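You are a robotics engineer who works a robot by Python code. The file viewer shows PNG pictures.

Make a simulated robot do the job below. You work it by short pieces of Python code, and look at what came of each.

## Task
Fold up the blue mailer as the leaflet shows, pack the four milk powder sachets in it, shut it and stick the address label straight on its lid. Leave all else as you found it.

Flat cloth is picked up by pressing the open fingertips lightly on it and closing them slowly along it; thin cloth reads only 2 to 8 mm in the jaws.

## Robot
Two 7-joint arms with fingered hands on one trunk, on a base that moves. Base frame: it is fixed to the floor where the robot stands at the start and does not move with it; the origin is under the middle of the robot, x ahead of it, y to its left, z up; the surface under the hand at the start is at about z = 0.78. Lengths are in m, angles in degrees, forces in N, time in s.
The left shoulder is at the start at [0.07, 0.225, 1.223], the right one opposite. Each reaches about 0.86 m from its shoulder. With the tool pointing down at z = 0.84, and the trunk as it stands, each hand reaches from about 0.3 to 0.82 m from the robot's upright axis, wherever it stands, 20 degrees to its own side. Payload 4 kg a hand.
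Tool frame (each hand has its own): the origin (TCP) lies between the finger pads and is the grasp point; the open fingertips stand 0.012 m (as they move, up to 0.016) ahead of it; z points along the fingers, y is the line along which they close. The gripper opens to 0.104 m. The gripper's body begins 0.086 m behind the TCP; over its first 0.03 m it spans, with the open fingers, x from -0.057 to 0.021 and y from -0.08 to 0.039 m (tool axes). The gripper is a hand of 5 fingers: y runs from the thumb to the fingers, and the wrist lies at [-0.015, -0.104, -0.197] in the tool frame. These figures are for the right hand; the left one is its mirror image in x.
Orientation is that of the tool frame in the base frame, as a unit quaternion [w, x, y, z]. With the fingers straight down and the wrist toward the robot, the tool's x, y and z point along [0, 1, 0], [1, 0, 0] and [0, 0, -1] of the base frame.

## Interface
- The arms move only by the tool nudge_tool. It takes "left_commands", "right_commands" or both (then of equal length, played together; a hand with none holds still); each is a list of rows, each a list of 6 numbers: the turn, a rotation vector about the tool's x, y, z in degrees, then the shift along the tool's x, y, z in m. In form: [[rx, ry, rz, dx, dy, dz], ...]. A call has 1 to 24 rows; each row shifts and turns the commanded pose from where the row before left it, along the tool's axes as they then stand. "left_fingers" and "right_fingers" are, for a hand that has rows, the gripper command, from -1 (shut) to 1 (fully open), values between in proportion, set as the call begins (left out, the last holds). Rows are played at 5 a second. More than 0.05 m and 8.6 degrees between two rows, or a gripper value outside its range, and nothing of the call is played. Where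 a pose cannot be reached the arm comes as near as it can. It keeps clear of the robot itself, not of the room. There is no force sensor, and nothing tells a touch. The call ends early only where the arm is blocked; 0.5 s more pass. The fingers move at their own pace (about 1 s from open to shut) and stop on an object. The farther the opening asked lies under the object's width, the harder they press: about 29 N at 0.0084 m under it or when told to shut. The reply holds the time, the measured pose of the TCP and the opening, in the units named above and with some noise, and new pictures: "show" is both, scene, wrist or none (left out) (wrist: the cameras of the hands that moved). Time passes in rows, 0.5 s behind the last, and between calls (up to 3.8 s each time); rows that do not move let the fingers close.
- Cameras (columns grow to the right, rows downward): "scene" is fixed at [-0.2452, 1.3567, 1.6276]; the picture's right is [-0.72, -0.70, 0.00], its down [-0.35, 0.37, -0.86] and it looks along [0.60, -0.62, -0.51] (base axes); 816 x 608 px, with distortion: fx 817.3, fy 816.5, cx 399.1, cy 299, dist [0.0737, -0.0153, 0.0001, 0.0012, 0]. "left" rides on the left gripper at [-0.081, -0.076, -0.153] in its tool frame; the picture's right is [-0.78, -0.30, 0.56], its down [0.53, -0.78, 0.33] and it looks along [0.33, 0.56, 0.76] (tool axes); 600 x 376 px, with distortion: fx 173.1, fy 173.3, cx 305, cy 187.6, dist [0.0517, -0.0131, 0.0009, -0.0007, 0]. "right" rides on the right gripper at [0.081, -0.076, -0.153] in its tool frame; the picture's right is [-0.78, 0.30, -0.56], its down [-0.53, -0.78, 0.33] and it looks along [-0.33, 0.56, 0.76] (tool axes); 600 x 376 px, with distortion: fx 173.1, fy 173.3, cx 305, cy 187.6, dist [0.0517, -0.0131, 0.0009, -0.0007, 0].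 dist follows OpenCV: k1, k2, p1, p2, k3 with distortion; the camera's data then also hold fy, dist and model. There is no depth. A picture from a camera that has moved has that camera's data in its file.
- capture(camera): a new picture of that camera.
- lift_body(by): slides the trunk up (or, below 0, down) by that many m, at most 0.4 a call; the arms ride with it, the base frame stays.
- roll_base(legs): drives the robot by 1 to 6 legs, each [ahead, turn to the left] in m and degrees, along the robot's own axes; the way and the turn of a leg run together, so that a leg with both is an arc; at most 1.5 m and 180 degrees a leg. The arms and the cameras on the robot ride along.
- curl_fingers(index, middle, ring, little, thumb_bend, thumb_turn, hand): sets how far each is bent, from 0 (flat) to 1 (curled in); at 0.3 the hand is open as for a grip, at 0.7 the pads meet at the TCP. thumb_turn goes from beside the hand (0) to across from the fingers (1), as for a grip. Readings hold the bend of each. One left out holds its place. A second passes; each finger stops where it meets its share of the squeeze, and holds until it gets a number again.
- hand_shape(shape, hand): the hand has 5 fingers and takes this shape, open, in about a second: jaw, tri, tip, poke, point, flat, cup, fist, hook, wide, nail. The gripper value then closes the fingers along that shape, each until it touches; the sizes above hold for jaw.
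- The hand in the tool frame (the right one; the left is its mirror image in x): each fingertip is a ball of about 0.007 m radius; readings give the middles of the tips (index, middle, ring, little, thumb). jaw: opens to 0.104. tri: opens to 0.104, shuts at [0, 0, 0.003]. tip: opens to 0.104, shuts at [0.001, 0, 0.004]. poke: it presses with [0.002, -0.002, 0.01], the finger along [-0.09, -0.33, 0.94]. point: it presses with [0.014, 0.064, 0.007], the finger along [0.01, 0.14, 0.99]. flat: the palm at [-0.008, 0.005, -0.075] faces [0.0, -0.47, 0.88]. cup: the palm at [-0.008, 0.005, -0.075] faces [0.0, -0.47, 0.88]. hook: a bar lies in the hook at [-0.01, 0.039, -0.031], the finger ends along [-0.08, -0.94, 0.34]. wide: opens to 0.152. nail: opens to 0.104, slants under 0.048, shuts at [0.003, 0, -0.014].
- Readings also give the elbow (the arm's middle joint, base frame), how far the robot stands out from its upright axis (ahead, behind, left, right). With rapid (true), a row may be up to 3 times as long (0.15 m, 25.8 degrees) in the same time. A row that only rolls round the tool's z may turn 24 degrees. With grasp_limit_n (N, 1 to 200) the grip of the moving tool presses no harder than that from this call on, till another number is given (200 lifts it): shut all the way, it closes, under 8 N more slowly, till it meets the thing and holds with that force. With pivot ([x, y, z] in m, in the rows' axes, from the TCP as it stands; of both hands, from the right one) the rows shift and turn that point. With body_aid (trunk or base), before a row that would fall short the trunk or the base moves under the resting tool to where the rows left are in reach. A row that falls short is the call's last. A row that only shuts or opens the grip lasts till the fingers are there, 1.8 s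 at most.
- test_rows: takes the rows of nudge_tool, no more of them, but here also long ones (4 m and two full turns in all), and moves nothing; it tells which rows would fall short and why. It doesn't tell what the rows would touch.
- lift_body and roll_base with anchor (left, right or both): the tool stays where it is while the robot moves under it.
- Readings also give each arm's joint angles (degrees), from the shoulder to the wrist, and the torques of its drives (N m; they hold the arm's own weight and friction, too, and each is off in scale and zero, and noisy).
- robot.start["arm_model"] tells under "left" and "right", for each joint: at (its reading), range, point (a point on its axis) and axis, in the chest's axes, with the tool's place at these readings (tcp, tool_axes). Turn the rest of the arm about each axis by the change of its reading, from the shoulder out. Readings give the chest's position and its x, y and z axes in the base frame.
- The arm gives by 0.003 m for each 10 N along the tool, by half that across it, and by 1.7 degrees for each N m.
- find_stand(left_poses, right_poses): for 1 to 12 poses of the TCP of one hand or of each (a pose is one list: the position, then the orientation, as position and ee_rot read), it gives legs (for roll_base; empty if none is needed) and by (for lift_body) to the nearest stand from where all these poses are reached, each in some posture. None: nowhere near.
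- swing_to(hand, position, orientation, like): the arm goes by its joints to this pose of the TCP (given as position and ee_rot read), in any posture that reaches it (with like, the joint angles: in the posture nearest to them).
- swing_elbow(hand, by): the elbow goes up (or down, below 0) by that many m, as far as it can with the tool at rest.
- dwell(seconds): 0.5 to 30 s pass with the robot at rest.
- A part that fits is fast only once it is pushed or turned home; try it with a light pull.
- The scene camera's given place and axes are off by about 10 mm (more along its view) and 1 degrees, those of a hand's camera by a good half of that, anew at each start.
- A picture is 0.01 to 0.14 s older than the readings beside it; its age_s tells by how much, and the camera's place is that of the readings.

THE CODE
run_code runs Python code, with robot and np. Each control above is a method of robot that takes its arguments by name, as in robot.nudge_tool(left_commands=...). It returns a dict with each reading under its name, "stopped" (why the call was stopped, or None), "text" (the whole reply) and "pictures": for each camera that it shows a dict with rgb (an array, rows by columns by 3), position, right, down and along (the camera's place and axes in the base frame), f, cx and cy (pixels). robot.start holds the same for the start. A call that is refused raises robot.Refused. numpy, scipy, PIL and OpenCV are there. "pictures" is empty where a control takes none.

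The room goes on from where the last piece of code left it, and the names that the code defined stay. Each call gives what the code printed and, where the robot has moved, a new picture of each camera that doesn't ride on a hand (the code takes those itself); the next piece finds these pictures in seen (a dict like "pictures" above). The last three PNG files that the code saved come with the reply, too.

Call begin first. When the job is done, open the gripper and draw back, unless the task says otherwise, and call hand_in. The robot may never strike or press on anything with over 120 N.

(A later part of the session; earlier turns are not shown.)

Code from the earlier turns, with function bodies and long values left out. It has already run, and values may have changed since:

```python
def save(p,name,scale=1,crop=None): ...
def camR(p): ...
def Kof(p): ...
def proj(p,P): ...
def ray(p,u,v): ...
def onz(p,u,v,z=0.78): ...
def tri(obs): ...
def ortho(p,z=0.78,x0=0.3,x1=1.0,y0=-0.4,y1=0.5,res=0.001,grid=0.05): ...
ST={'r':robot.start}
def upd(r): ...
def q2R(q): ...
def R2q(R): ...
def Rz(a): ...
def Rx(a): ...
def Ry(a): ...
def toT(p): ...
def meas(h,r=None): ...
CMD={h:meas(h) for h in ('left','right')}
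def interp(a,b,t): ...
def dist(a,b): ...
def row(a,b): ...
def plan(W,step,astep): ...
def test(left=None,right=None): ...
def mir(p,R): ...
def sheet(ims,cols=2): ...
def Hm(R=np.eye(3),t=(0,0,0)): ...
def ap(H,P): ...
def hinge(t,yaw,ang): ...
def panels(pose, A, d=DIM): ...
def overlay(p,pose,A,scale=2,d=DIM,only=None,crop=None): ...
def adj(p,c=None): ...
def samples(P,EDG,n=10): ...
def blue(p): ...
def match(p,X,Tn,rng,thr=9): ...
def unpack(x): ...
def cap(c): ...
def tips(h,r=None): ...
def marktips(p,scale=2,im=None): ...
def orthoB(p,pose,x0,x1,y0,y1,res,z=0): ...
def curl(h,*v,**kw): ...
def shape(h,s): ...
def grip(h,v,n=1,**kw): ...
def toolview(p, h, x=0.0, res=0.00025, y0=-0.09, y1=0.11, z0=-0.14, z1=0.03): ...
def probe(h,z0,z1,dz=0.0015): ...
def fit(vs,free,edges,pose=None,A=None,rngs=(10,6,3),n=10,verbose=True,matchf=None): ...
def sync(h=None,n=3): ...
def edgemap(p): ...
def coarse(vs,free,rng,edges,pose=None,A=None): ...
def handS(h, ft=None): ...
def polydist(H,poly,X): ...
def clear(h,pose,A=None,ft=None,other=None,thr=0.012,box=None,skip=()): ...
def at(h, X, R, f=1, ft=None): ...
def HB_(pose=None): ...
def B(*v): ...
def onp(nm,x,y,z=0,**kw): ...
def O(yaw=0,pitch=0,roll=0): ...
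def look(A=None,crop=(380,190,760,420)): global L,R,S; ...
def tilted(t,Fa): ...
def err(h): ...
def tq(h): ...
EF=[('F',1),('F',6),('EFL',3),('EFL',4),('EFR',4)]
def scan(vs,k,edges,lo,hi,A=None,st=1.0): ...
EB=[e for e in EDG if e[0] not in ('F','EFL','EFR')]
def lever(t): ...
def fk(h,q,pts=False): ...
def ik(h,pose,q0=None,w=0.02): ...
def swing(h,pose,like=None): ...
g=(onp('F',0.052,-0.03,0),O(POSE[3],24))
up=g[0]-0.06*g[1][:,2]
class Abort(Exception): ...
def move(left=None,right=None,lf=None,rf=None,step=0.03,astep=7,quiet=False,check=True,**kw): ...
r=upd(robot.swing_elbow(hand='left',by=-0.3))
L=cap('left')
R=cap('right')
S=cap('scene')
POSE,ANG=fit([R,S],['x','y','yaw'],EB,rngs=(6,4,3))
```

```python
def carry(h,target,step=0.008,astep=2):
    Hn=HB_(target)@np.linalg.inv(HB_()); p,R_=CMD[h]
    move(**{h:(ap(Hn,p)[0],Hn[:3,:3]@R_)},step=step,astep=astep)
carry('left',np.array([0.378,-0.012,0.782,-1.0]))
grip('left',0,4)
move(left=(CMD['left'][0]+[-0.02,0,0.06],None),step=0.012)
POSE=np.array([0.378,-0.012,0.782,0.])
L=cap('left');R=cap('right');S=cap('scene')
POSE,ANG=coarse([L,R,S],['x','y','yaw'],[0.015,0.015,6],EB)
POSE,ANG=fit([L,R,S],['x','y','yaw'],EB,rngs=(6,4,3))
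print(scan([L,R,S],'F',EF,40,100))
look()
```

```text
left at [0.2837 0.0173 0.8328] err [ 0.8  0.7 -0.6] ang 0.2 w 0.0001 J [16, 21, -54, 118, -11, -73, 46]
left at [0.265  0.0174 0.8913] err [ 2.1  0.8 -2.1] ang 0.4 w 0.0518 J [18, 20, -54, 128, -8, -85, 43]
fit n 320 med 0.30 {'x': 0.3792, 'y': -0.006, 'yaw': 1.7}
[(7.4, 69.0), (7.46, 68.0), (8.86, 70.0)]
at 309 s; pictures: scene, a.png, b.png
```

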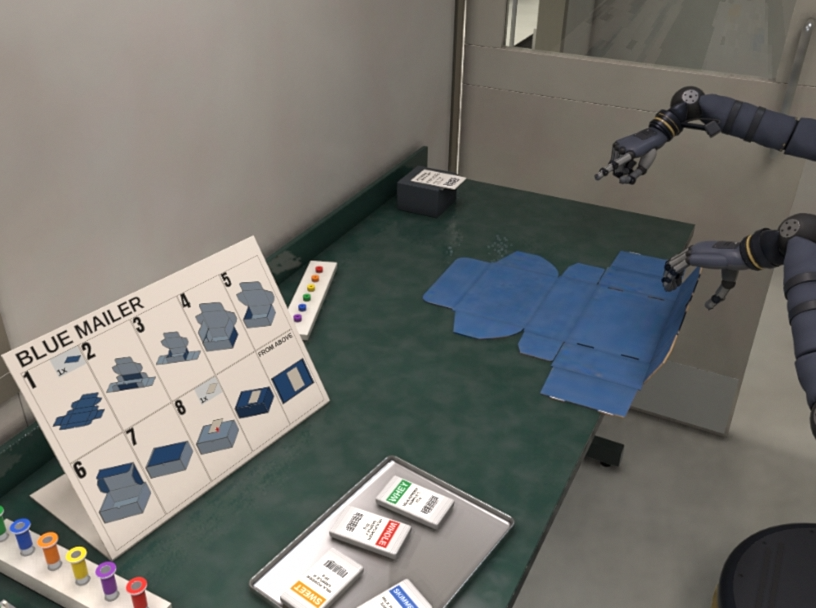

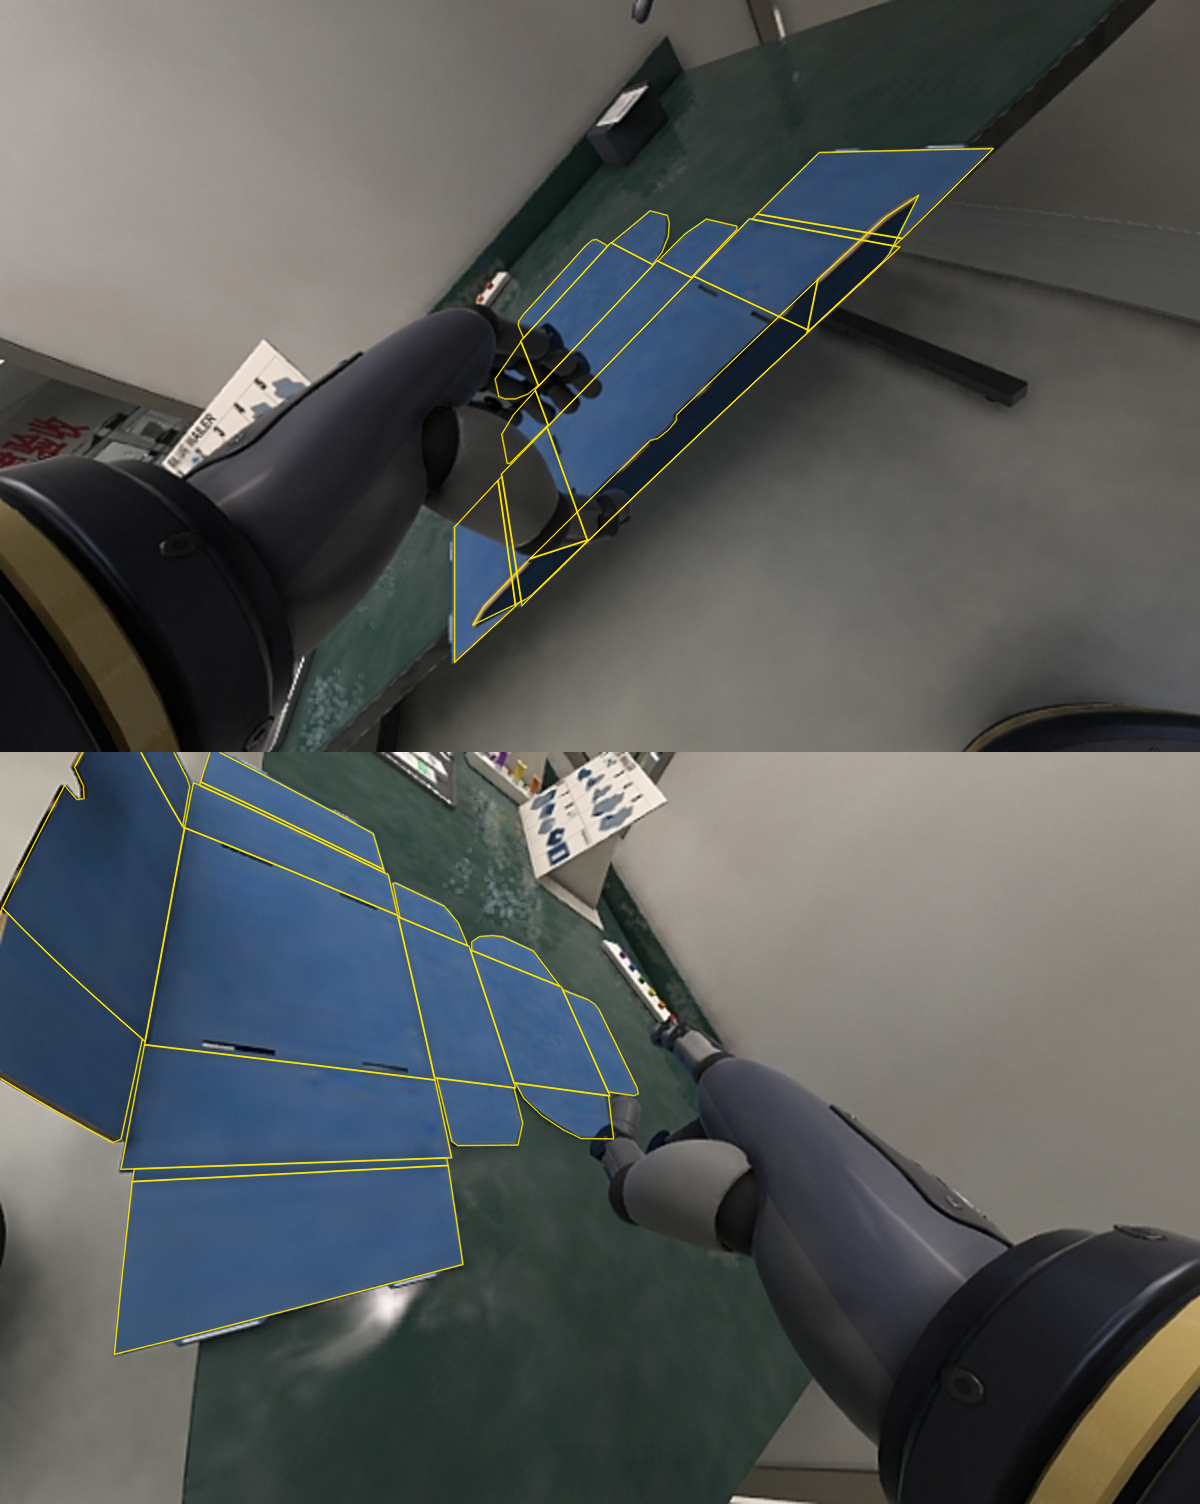

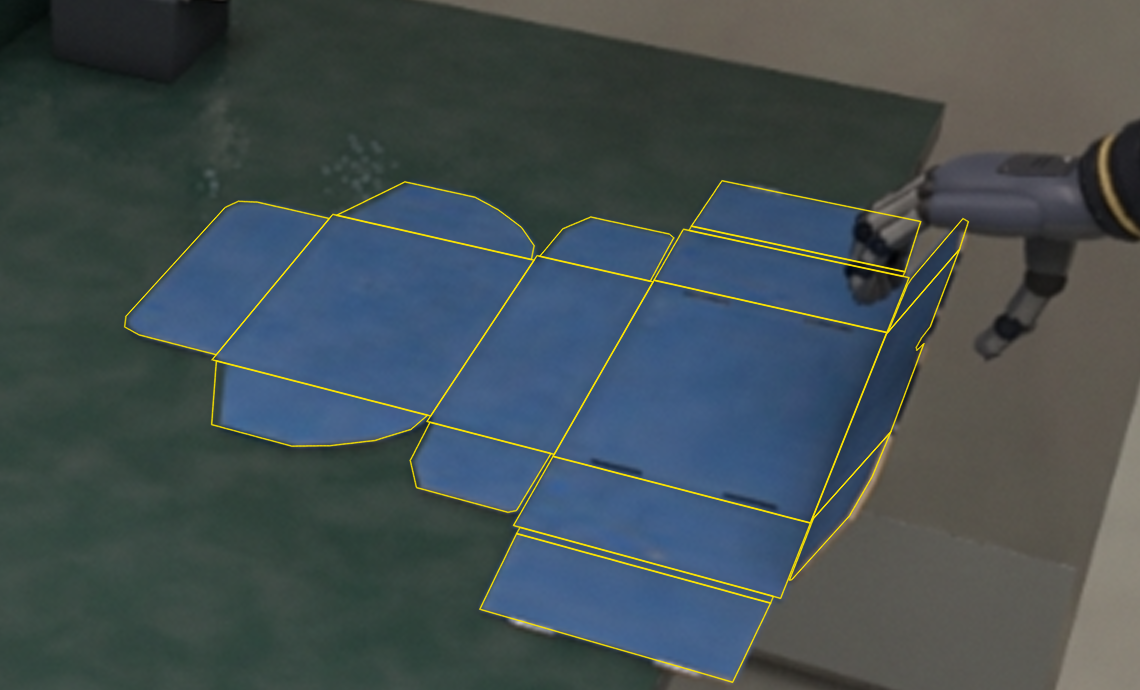

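```python
ANG['F']=68
move(left=([0.34,0.02,0.93],O(-10,5)),right=([0.46,-0.30,1.0],O(55,16)))
grip('left',0.5,3)
upd(robot.lift_body(by=-0.10,anchor='both')); upd(robot.roll_base(legs=[[0.04,0]],anchor='both')); sync()
print(ST['r']['left_fingertips'],ST['r']['chest position'],ST['r']['left_joint angles'],ST['r']['right_joint angles'])
yaw=POSE[3]
rock0=at('left',B(-0.066,-0.01,0.0075),O(yaw-8,0),4)
print(rock0[0],ap(np.linalg.inv(HB_()),rock0[0]+np.array(ST['r']['left_fingertips'])@rock0[1].T))
for a in (100,110,117): print(a,clear('left',rock0,dict(ANG,B=a,Lid=12,DR=9)))
def rock(t,p=None):
    p=p or rock0; piv=np.array([0.339,0,0.78]); Rl=Ry(-t); return (piv+Rl@(p[0]-piv),Rl@p[1])
test(left=[rock0,rock(24)])
print(np.round(ik('left',rock(24))[0]))
W=[];AA=[22,35,50,65,80,95,107,117]
for a,yw,pt in zip(AA,[60,65,72,80,86,90,90,90],[42,44,44,44,42,40,40,40]):
    k=min(a/27,1); A=dict(ANG,B=a,Lid=12*k,DR=9*k)
    X=ap(panels(POSE,A)['DR'][0],[(0.030,0.09,-0.009)])[0]
    w=at('right',X,O(yw,pt),0); W.append(w)
    print(a,X,clear('right',w,A,other=rock0),np.round(ik('right',w)[0]))
ins=at('right',B(0.245,-0.135,0.068),O(58,40),0); pre=(ins[0]+[-0.035,-0.06,0],ins[1])
print(clear('right',ins,dict(ANG),box=lever(24),thr=0.03),clear('right',pre,dict(ANG),box=lever(24),thr=0.03),clear('right',pre,dict(ANG),box=lever(12),thr=0.03))
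test(right=[pre,ins]+W)
```

```text
left at [0.34   0.0196 0.9306] err [-0.  -0.4  0.6] ang 0.4 w 0.0518 J [33, 12, -45, 114, 7, -95, 40]
right at [ 0.4596 -0.302   0.9985] err [-0.4 -2.  -1.5] ang 0.3 w 0.0508 J [46, 44, -23, 76, 90, -74, -48]
[[-0.006, 0.0466, 0.0038], [0.0105, 0.0455, 0.0043], [0.0273, 0.0458, 0.0006], [0.0411, 0.0461, -0.0141], [0.0008, -0.0466, 0.0026]] [-0.1255, -0.0368, 1.1167] [43.2, 7.9, -43.1, 124.8, 13.2, -115.4, 42.1] [51.5, 50.5, -19.8, 86.6, 92.6, -81.0, -35.2]
[ 0.3598 -0.0239  0.7921] [[ 0.0253 -0.0297  0.0063]
 [ 0.0266 -0.0132  0.0058]
 [ 0.0292  0.0034  0.0095]
 [ 0.0314  0.017   0.0242]
 [-0.066  -0.01    0.0075]]
100 {'bot': ('midT', -2), 'F': ('thT', 5), 'table': ('midT', 1)}
110 {'bot': ('midT', -2), 'F': ('thT', 5), 'B': ('lit1', 5), 'Lid': ('lit1', 9), 'table': ('midT', 1)}
117 {'bot': ('midT', -2), 'F': ('thT', 5), 'B': ('lit1', -3), 'Lid': ('palm', -2), 'T': ('wrist', -7), 'table': ('midT', 1)}
every row is in reach
left fingertips at the last pose, as now bent (base frame): [[0.391, 0.074, 0.814], [0.388, 0.091, 0.815], [0.383, 0.107, 0.819], [0.375, 0.12, 0.833], [0.306, 0.068, 0.778]]
[ 19.   9. -57. 116. -27. -82.  49.]
22 [ 0.6161 -0.1408  0.8558] {'DR': ('idx2', -7), 'table': ('th1', 9)} [  61.   16.  -23.    7.  115.  -69. -109.]
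35 [ 0.5925 -0.1416  0.892 ] {'DR': ('idx2', -9)} [  57.   19.  -19.   21.  111.  -75. -101.]
50 [ 0.5596 -0.1426  0.9223] {'DR': ('idx2', -9)} [ 55.  22. -19.  31. 110. -81. -94.]
65 [ 0.5199 -0.1438  0.9431] {'DR': ('idx1', -5)} [ 54.  24. -19.  37. 111. -88. -91.]
80 [ 0.4762 -0.1452  0.9528] {'DR': ('idxT', 1)} [ 49.  27. -19.  48. 111. -92. -86.]
95 [ 0.4315 -0.1465  0.951 ] {'DR': ('idxT', 1)} [ 43.  31. -18.  60. 112. -94. -82.]
107 [ 0.3971 -0.1476  0.9412] {'DR': ('idxT', 1)} [ 36.  34. -16.  70. 115. -91. -80.]
117 [ 0.3704 -0.1484  0.9276] {'DR': ('idxT', 1)} [ 30.  37. -15.  76. 116. -89. -80.]
{'DR': ('idx1', 23), 'IR': ('cam', -14), 'table': ('th1', 6)} {'DR': ('idx2', 30), 'table': ('th1', 6)} {'DR': ('idxT', 13), 'table': ('th1', 6)}
right hand would fall short: row 2, 3 (row 2: joint 4 at its end (1 is at the shoulder); short by 0.016 m and 0.0 degrees; another posture of the arm reaches the last pose; with body_aid the robot looks for a place from which the rows are in reach)
right fingertips at the last pose, as now bent (base frame): [[0.397, -0.042, 0.928], [0.445, -0.131, 0.887], [0.461, -0.133, 0.889], [0.474, -0.132, 0.892], [0.405, -0.092, 0.887]]
at 316 s; pictures: scene
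```

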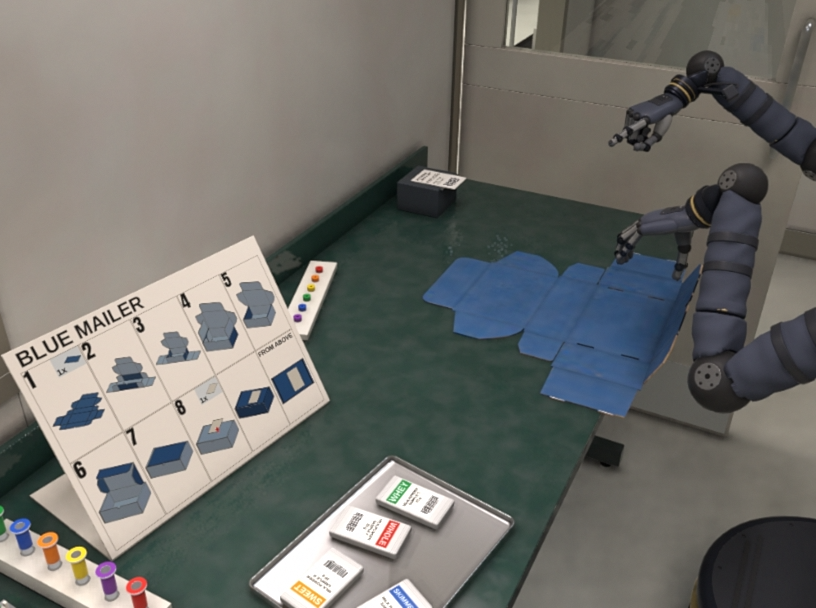

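```python
move(left=([0.36,0.0,0.88],O(-10,10)))
grip('left',0.38,3)
upd(robot.roll_base(legs=[[0.05,0]],anchor='both')); sync()
rock0=at('left',B(-0.066,-0.01,0.0085),O(yaw-6,0),4)
print(ap(np.linalg.inv(HB_()),rock0[0]+np.array(ST['r']['left_fingertips'])@rock0[1].T))
for a in (110,117): print(a,clear('left',rock0,dict(ANG,B=a,Lid=12,DR=9)))
test(left=[rock0,rock(24)]); print(np.round(ik('left',rock(24))[0]))
W=[];AA=[22,35,50,65,80,95,107,117]
for a,yw,pt in zip(AA,[64,68,74,80,86,90,90,90],[32,40,44,44,42,40,40,40]):
    k=min(a/27,1); A=dict(ANG,B=a,Lid=12*k,DR=9*k)
    X=ap(panels(POSE,A)['DR'][0],[(0.032,0.09,-0.011)])[0]
    w=at('right',X,O(yw,pt),0); W.append(w)
    print(a,X,clear('right',w,A,other=rock0),np.round(ik('right',w)[0]))
ins=at('right',B(0.245,-0.135,0.055),O(66,28,5),0); pre=(ins[0]+[-0.02,-0.065,0],ins[1])
print(clear('right',ins,dict(ANG),box=lever(24),thr=0.03),clear('right',pre,dict(ANG),box=lever(24),thr=0.03),clear('right',pre,dict(ANG),box=lever(12),thr=0.03))
test(right=[pre,ins]+W)
```

```text
left at [ 0.3588 -0.0014  0.8802] err [-1.2 -1.4  0.2] ang 0.2 w 0.076 J [42, 14, -54, 122, 9, -101, 51]
[[ 0.019  -0.0256  0.0066]
 [ 0.0204 -0.0084  0.0067]
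 [ 0.0231  0.0078  0.0117]
 [ 0.0235  0.0226  0.0246]
 [-0.066  -0.01    0.0085]]
110 {'bot': ('idxT', -1), 'F': ('thT', 6), 'B': ('ring1', 11), 'table': ('idxT', 2)}
117 {'bot': ('idxT', -1), 'F': ('thT', 6), 'B': ('lit1', 2), 'Lid': ('palm', 0), 'T': ('wrist', -5), 'table': ('idxT', 2)}
every row is in reach
left fingertips at the last pose, as now bent (base frame): [[0.383, 0.077, 0.813], [0.38, 0.093, 0.814], [0.375, 0.109, 0.818], [0.367, 0.122, 0.83], [0.304, 0.067, 0.779]]
[ 14.   9. -62. 123. -35. -88.  52.]
22 [ 0.6171 -0.143   0.8543] {'DR': ('idx2', -8)} [ 45.  25. -20.  47.  99. -69. -83.]
35 [ 0.5938 -0.1439  0.8909] {'DR': ('idx2', -9)} [ 44.  26. -18.  48. 108. -73. -87.]
50 [ 0.5611 -0.1449  0.9215] {'DR': ('idx1', -8)} [ 43.  28. -17.  52. 112. -79. -86.]
65 [ 0.5216 -0.1461  0.9427] {'DR': ('idx1', -2)} [ 41.  30. -17.  59. 114. -84. -83.]
80 [ 0.478  -0.1474  0.9529] {'DR': ('idxT', 3)} [ 38.  33. -16.  67. 115. -88. -79.]
95 [ 0.4332 -0.1488  0.9515] {'DR': ('idxT', 3)} [ 33.  36. -15.  75. 116. -90. -77.]
107 [ 0.3986 -0.1498  0.942 ] {'DR': ('idxT', 3)} [ 26.  39. -12.  83. 118. -88. -76.]
117 [ 0.3718 -0.1506  0.9287] {'DR': ('idxT', 3)} [ 19.  41. -10.  88. 119. -86. -77.]
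{'table': ('th2', 10)} {'table': ('th2', 10)} {'DR': ('idxT', 9), 'table': ('th2', 10)}
every row is in reach
right fingertips at the last pose, as now bent (base frame): [[0.399, -0.044, 0.928], [0.447, -0.133, 0.886], [0.463, -0.135, 0.889], [0.475, -0.134, 0.892], [0.407, -0.094, 0.887]]
at 322 s; pictures: scene
```

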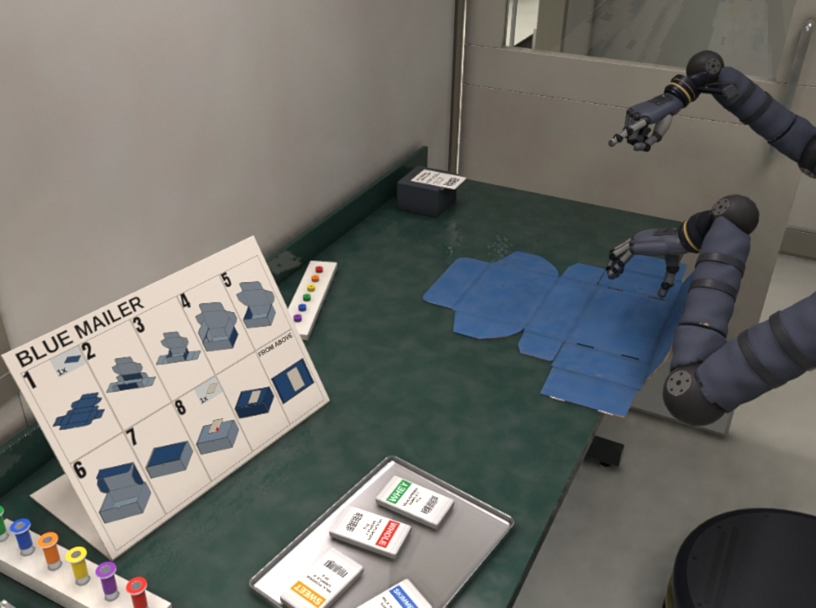

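```python
move(left=(rock0[0]+[0,0,0.02],rock0[1]),right=(pre[0]+[0,-0.02,0.06],pre[1]),step=0.02)
rp=(rock0[0]+[0,0,-0.003],rock0[1])
move(left=rp,right=(pre[0]+[0,-0.02,0],pre[1]),step=0.008)
move(left=[rock(t,rp) for t in (6,12,18,23)],step=0.004,astep=1.5)
print(err('left'),tq('left'))
L=cap('left');R=cap('right');S=cap('scene')
save(overlay(S,lever(23),ANG,3,crop=(380,160,760,420)),'b.png'); save(np.vstack([overlay(L,lever(23),ANG),overlay(R,lever(23),ANG)]),'a.png')
```

```text
left at [ 0.3566 -0.0222  0.8125] err [-0.  -0.5 -0.9] ang 0.2 w 0.0734 J [35, 9, -59, 118, 4, -107, 57]
right at [ 0.5877 -0.2874  0.83  ] err [0.2 1.7 1.7] ang 0.4 w 0.0508 J [58, 30, -21, 32, 98, -85, -84]
Traceback (most recent call last):
  File "code44", line 4, in <module>
    move(left=rp,right=(pre[0]+[0,-0.02,0],pre[1]),step=0.008)
    ~~~~^^^^^^^^^^^^^^^^^^^^^^^^^^^^^^^^^^^^^^^^^^^^^^^^^^^^^^
  File "code40", line 12, in move
    if 'every row is in reach' not in t: raise Abort(t[:500])
                                         ^^^^^^^^^^^^^^^^^^^^
Abort: right hand would fall short: row 8 (row 8: joint 4 at its end (1 is at the shoulder); short by 0.007 m and 0.0 degrees; the last pose is in reach with the trunk moved by -0.05 m; with body_aid the robot looks for a place from which the rows are in reach)
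left fingertips at the last pose, as now bent (base frame): [[0.392, 0.079, 0.786], [0.389, 0.096, 0.786], [0.385, 0.113, 0.79], [0.382, 0.126, 0.803], [0.306, 0.068, 0.787]]
right fingertips at the last pose, as now bent (base frame): [[0.644,
at 324 s; pictures: scene
```

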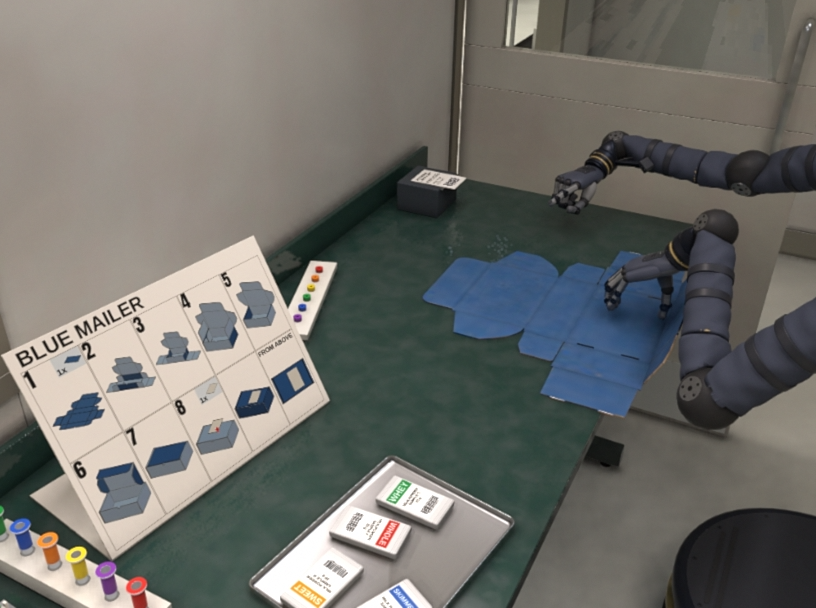

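```python
move(left=rp,right=(pre[0]+[-0.03,-0.015,0.005],pre[1]),step=0.008)
move(left=[rock(t,rp) for t in (6,12,18,23)],step=0.004,astep=1.5)
print(err('left'),tq('left'))
L=cap('left');R=cap('right');S=cap('scene')
save(overlay(S,lever(23),ANG,3,crop=(380,160,760,420)),'b.png'); save(np.vstack([overlay(L,lever(23),ANG),overlay(R,lever(23),ANG)]),'a.png')
```

```text
left at [ 0.3573 -0.0214  0.794 ] err [0.6 0.3 3.6] ang 0.3 w 0.0732 J [33, 10, -60, 117, 3, -104, 58]
right at [ 0.5571 -0.2835  0.774 ] err [-0.4  0.6  0.7] ang 0.3 w 0.0508 J [47, 31, -18, 40, 100, -82, -86]
left at [ 0.3492 -0.0232  0.8005] err [-2.  -1.5  4. ] ang 0.5 w 0.0714 J [30, 15, -74, 123, -24, -96, 66]
[-2.  -1.5  4. ] [ 6.56 -0.41  3.06  2.49 -0.37  0.21  0.02]
at 330 s; pictures: scene, b.png, a.png
```

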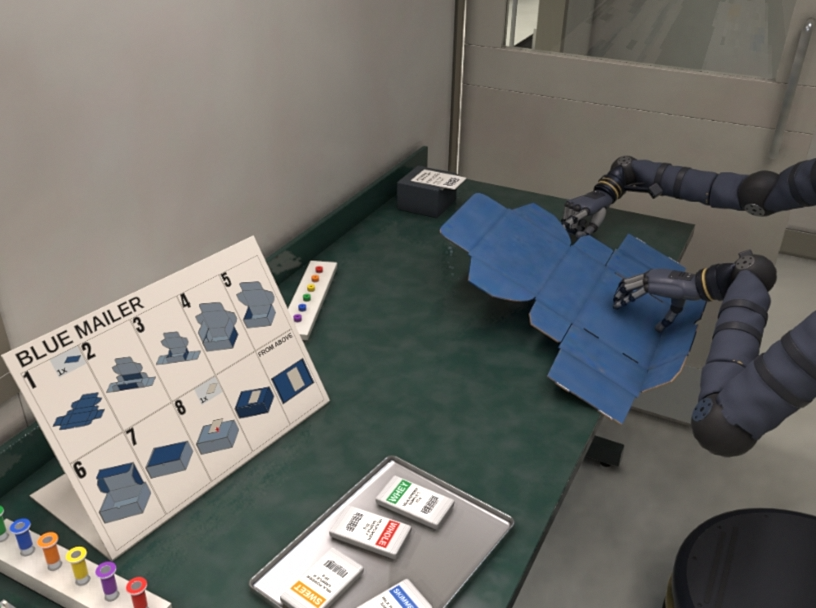

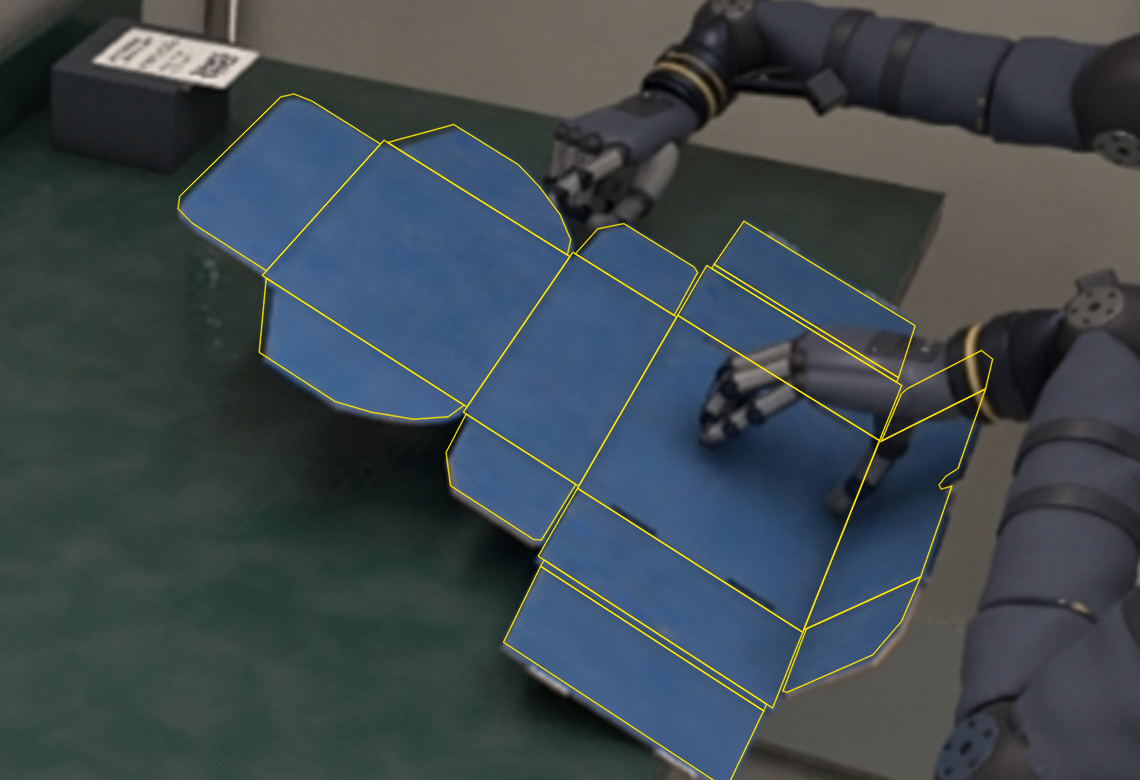

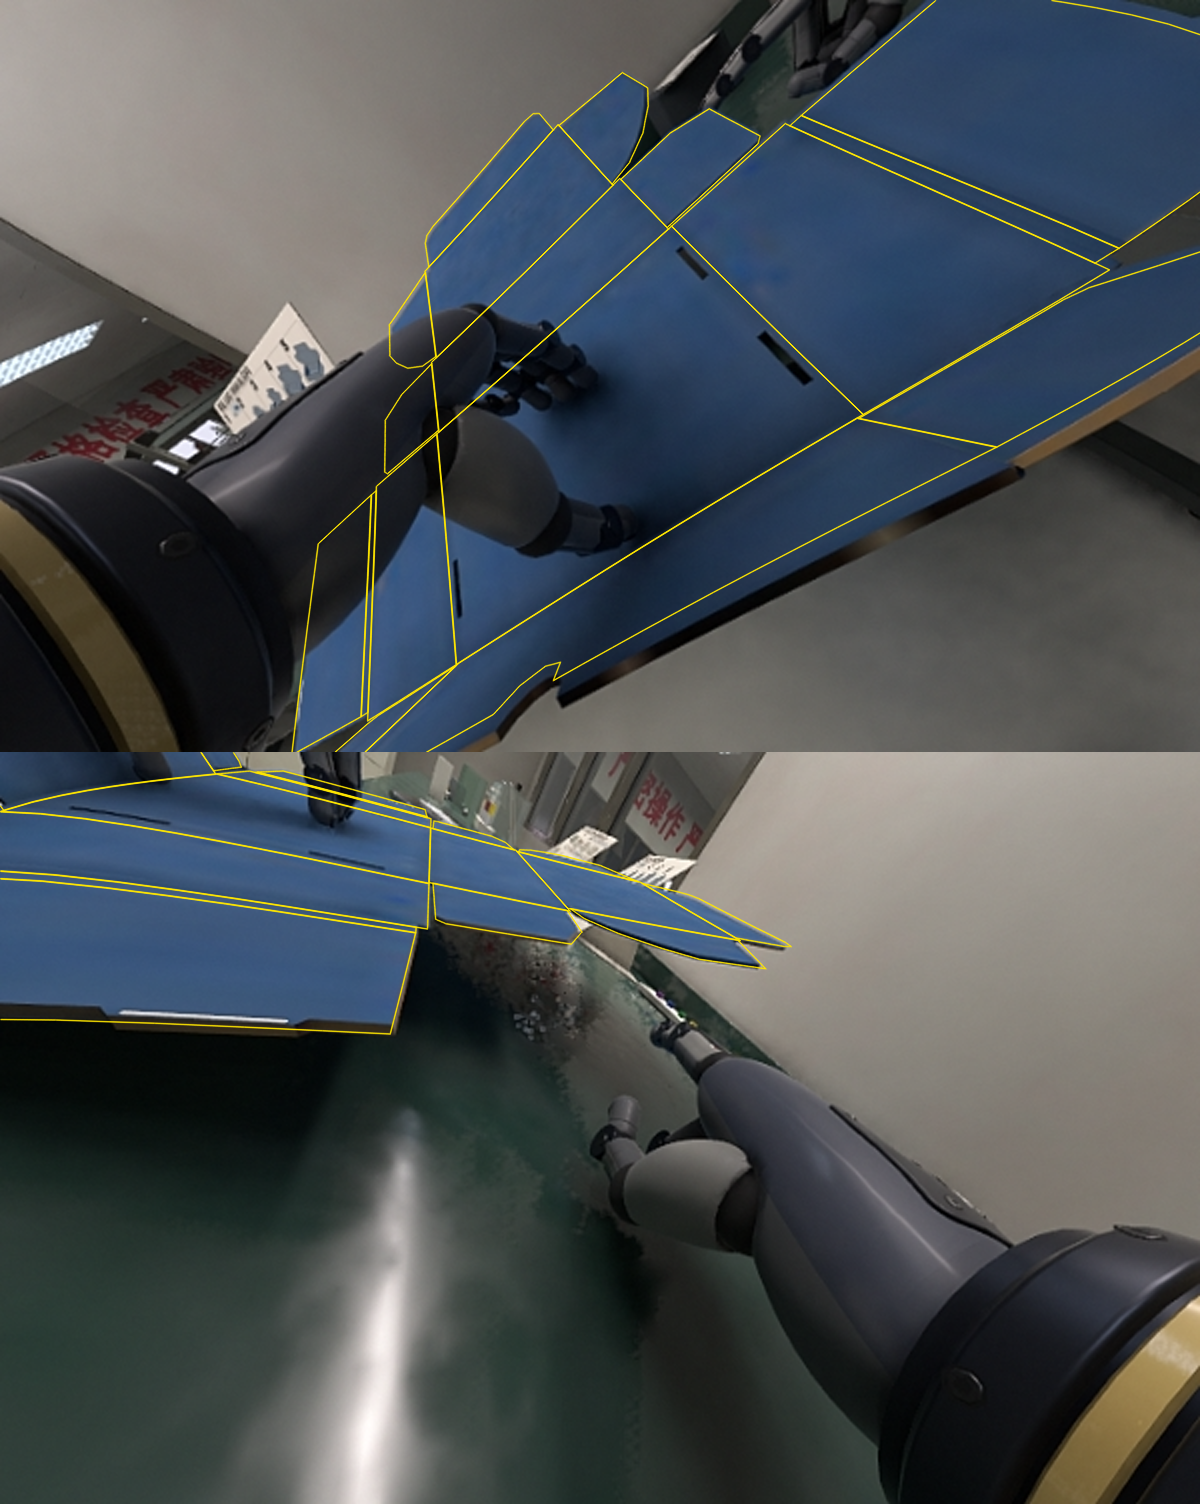

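```python
move(right=ins,step=0.012)
move(left=[rock(t,rp) for t in (18,12,6,0)],step=0.004,astep=1.5)
move(left=(rp[0]+[0,0,-0.003],rp[1]),step=0.002)
r=curl('left',thumb_turn=0.72); r=upd(robot.dwell(seconds=0.5)); print(r['left_fingertips'],err('left'),tq('left'))
print(ap(np.linalg.inv(HB_()),tips('left')))
look(dict(ANG,B=17,Lid=6,DR=5),crop=(380,160,760,420))
```

```text
right at [ 0.6079 -0.2032  0.7678] err [ 0.5  0.8 -0.5] ang 0.3 w 0.0508 J [58, 19, -21, 22, 95, -77, -91]
left at [ 0.3562 -0.0219  0.7944] err [-0.5 -0.2  4. ] ang 0.8 w 0.0717 J [33, 10, -60, 117, 2, -104, 58]
left at [ 0.3563 -0.0223  0.7943] err [-0.4 -0.5  6.9] ang 0.7 w 0.0716 J [33, 10, -60, 117, 2, -104, 58]
[[-0.0056, 0.0409, 0.0038], [0.0112, 0.0409, 0.0032], [0.0275, 0.0435, -0.0003], [0.0424, 0.0439, -0.0129], [-0.0428, -0.0416, -0.0032]] [ 0.9 -0.6  5.4] [ 5.65 -0.9   1.56  1.47  0.66 -0.11  0.01]
[[ 0.0181 -0.0254  0.008 ]
 [ 0.0198 -0.0087  0.0087]
 [ 0.024   0.0072  0.0122]
 [ 0.0256  0.022   0.0248]
 [-0.068  -0.0539  0.0129]]
at 339 s; pictures: scene, a.png, b.png
```

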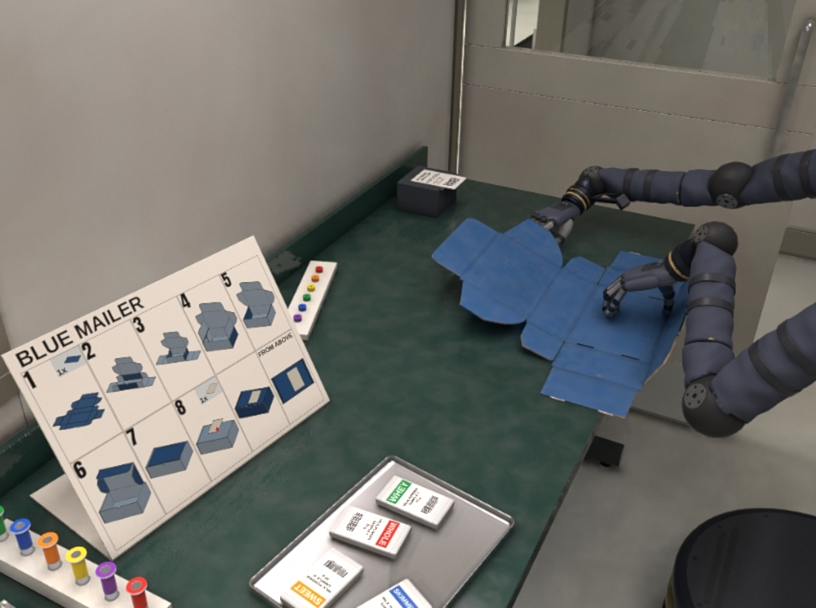

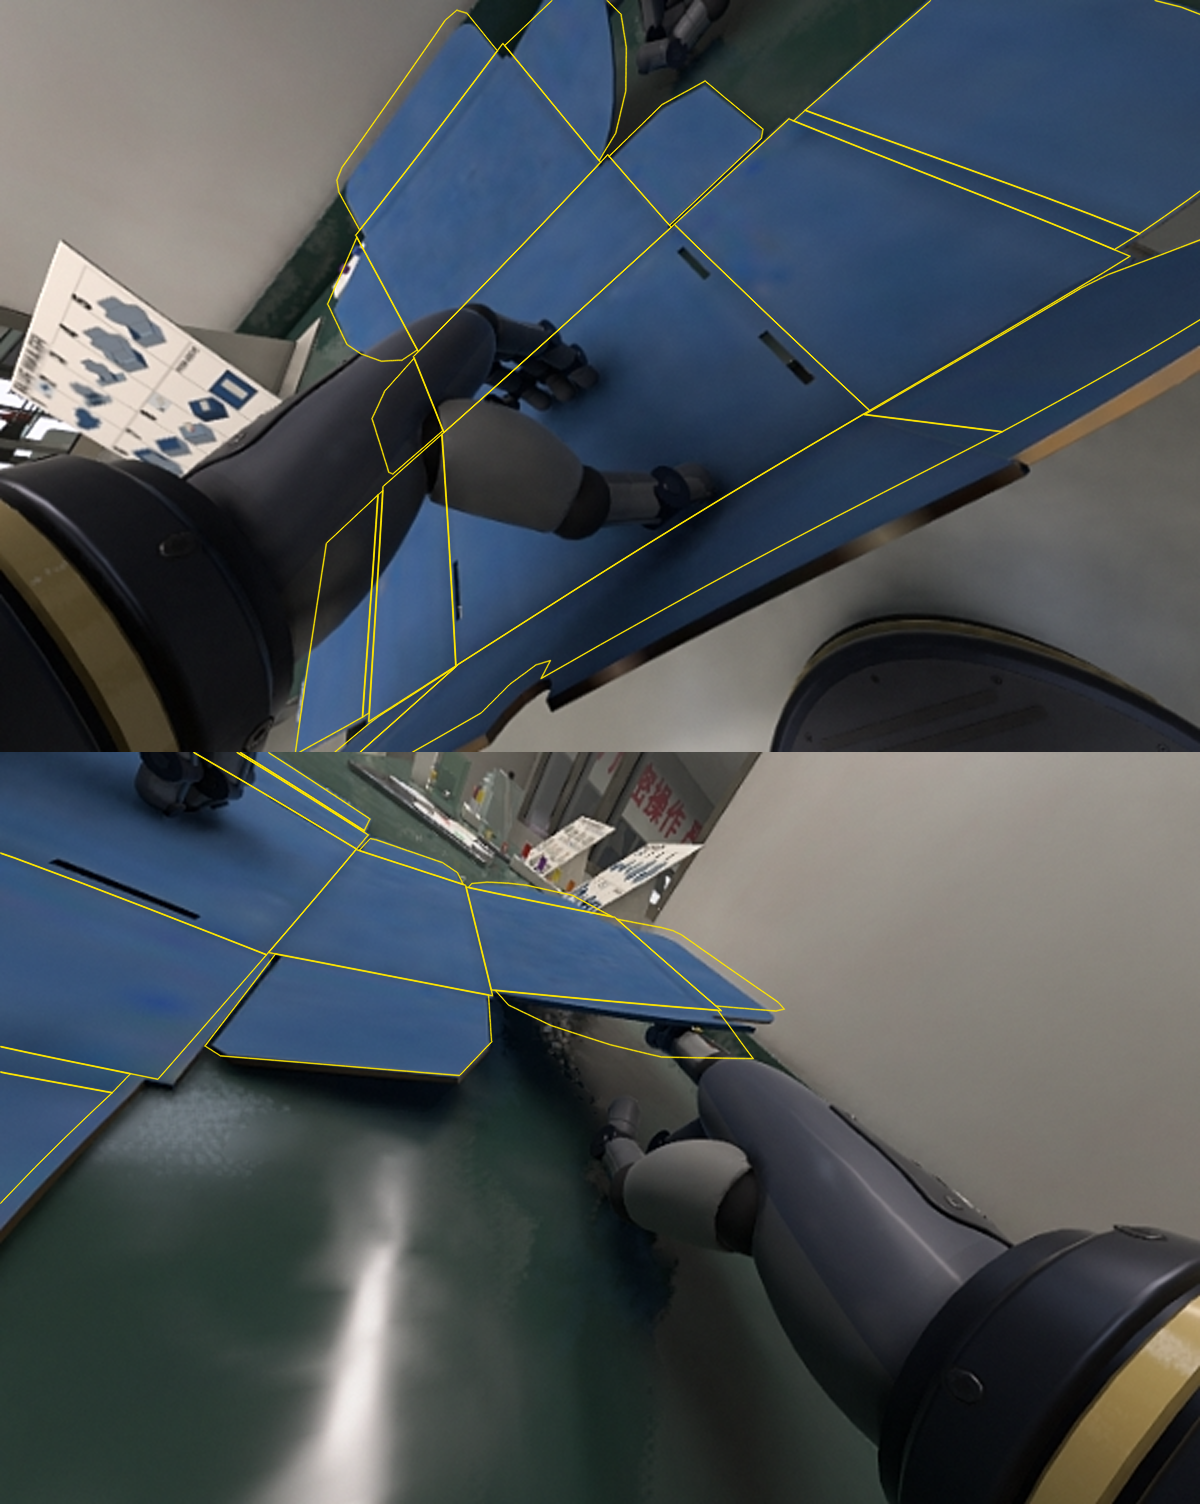

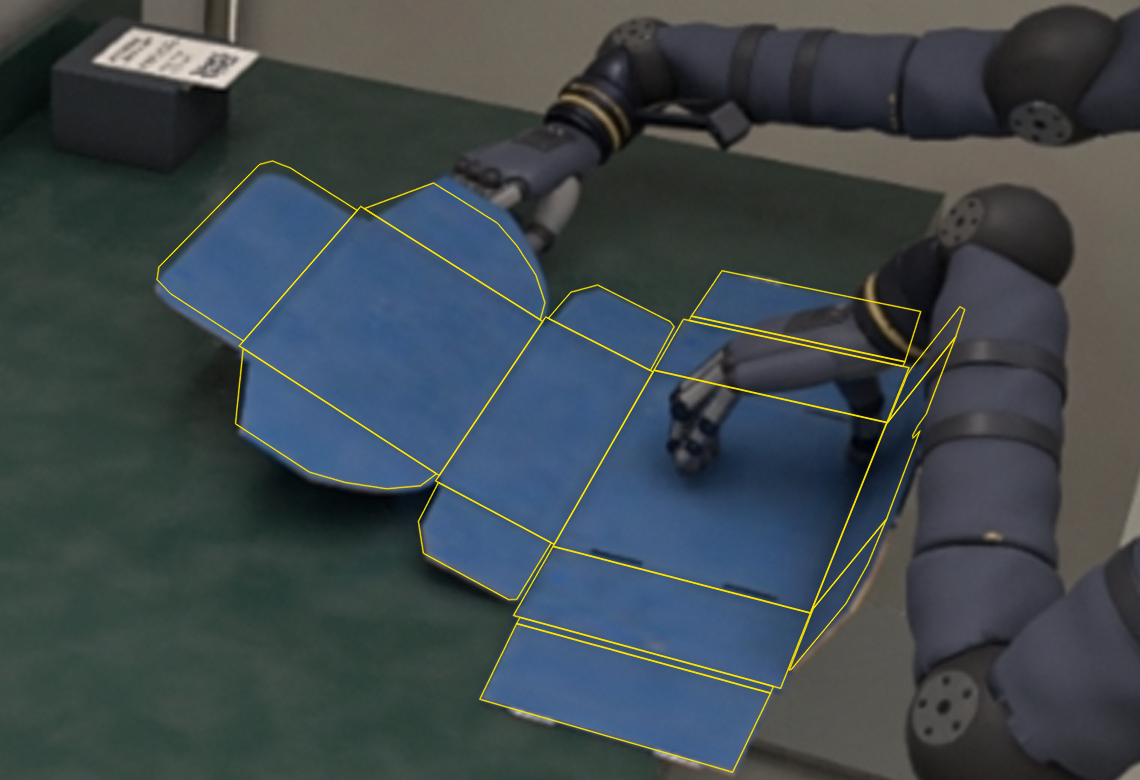

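```python
move(left=(CMD['left'][0]+[0,0,-0.002],None),step=0.002,quiet=True)
W=[];AA=[24,35,50,65,80,95,107,117]
for a,yw,pt in zip(AA,[68,70,76,82,88,90,90,90],[38,45,46,45,42,40,40,40]):
    A=dict(ANG,B=a,Lid=8,DR=12)
    X=ap(panels(POSE,A)['DR'][0],[(0.024,0.09,-0.010)])[0]
    W.append(at('right',X,O(yw,pt),0))
e0=err('left'); print(e0); ims=[]
for w,a in zip(W[:5],AA):
    move(right=w,step=0.008,astep=3,quiet=True)
    print(a,err('left'),err('right'),tq('left'),ST['r']['right_fingertips'][0])
    if a>30: ims.append(overlay(cap('scene'),POSE,dict(ANG,B=a,Lid=8,DR=12),2.2,crop=(400,130,760,420)))
    if err('left')[2]-e0[2]>3: print('lifted'); break
save(sheet(ims),'a.png')
```

```text
[1.4 0.7 6.5]
24 [1.5 0.6 6.5] [-0.5 -0.2  1.8] [ 4.66 -0.31  0.84  0.17  1.08 -0.28 -0.03] [0.0204, 0.091, -0.0184]
35 [1.3 0.6 6.4] [-2.3 -0.3  0.4] [ 5.03 -0.76  0.99 -0.34  1.12 -0.31 -0.09] [0.01, 0.0963, -0.0264]
50 [1.4 0.5 6.4] [-1.9  0.6 -0.3] [ 4.47 -0.83  1.09  0.08  1.04 -0.27 -0.05] [0.0054, 0.0993, -0.0284]
65 [1.4 0.5 6.3] [-1.7  1.1  0.9] [ 4.94 -0.55  1.36  0.07  1.13 -0.36 -0.08] [0.0019, 0.1036, -0.0354]
80 [1.2 0.3 6.7] [-2.6  0.3  0.2] [ 5.15 -0.43  1.18 -0.4   1.09 -0.52 -0.07] [0.0179, 0.0886, -0.0164]
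at 349 s; pictures: scene, a.png
```

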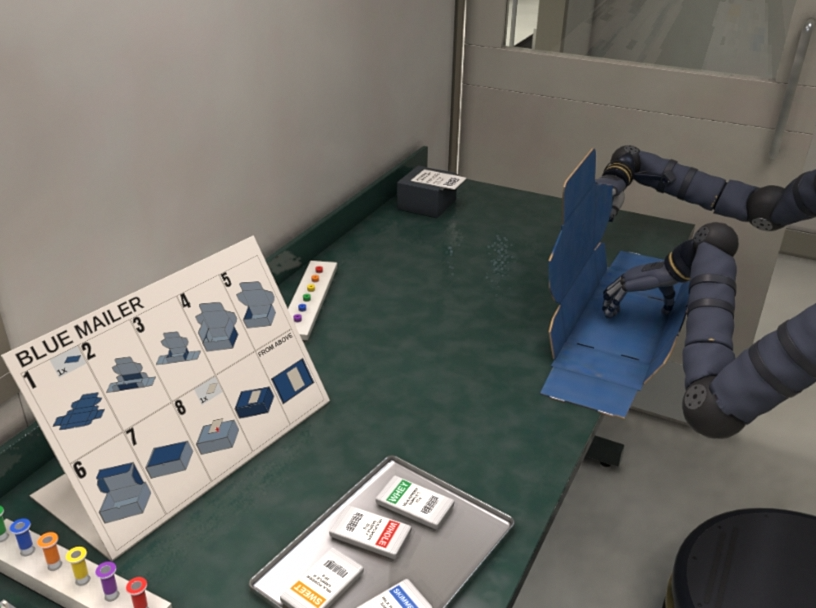

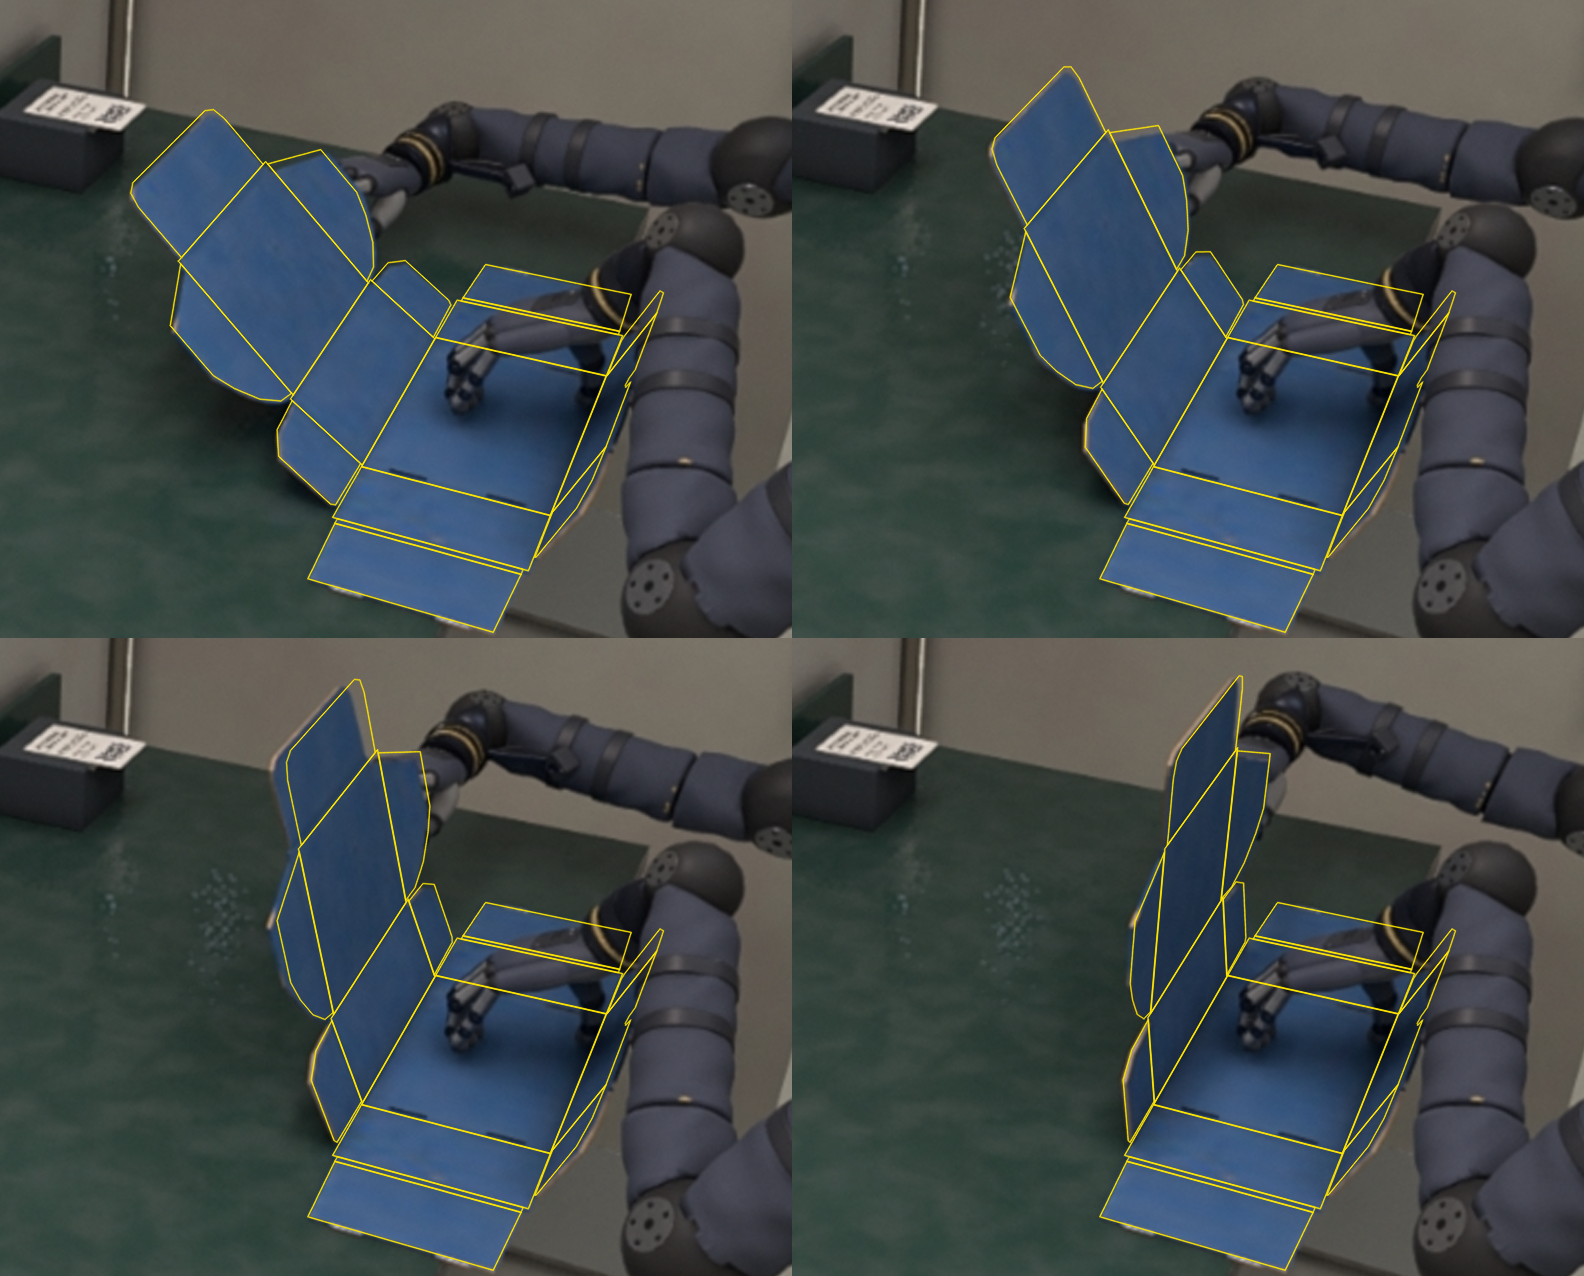

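```python
curl('left',thumb_turn=0.5,thumb_bend=0.65); upd(robot.dwell(seconds=0.5))
def pivot(pose,X,Rr): X=np.array(X); return (X+Rr@(pose[0]-X),Rr@pose[1])
hp=pivot(CMD['left'],tips('left')[1]-[0,0,0.006],Ry(-8))
print(clear('left',(hp[0]+[0,0,0.006],hp[1]),dict(ANG,B=117,Lid=8,DR=12)))
move(left=hp,step=0.004,astep=2)
e0=err('left'); ims=[]
for w,a in zip(W[5:],AA[5:]):
    move(right=w,step=0.008,astep=3,quiet=True)
    print(a,err('left'),err('right'),tq('left'),ST['r']['right_fingertips'][0])
    if a>100: ims.append(overlay(cap('scene'),POSE,dict(ANG,B=a,Lid=8,DR=12),2.2,crop=(400,130,760,420)))
move(right=[W[6],W[5],W[4]],step=0.012,astep=4)
ims.append(overlay(cap('scene'),POSE,dict(ANG,B=90,Lid=0,DR=0),2.2,crop=(400,130,760,420)))
save(sheet(ims),'a.png'); save(overlay(cap('right'),POSE,dict(ANG,B=90)),'b.png')
```

```text
{'bot': ('idxT', -3), 'B': ('lit1', 7), 'Lid': ('lit1', 9), 'table': ('idxT', 0)}
left at [ 0.3563 -0.0223  0.7875] err [-0.8 -0.5  7.9] ang 1.4 w 0.0643 J [32, 13, -66, 119, -7, -99, 62]
95 [-0.9 -0.4  7.6] [-0.6 -0.5 -0.5] [ 5.27 -0.29  2.15  0.69  0.79 -0.32 -0.06] [0.0004, 0.0968, -0.026]
107 [-0.8 -0.7  7.5] [-0.7  0.3 -0.5] [ 5.39 -0.11  2.05  1.25  0.61 -0.54 -0.08] [0.0116, 0.1012, -0.0305]
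117 [-0.5 -0.8  7.8] [-0.6  1.2 -0.2] [ 5.79 -0.41  2.09  1.03  0.73 -0.5  -0.05] [0.0211, 0.0972, -0.0261]
right at [ 0.4936 -0.1927  0.8704] err [-1.7  1.7 -0.3] ang 0.2 w 0.0505 J [41, 29, -14, 62, 111, -92, -80]
at 362 s; pictures: scene, a.png, b.png
```

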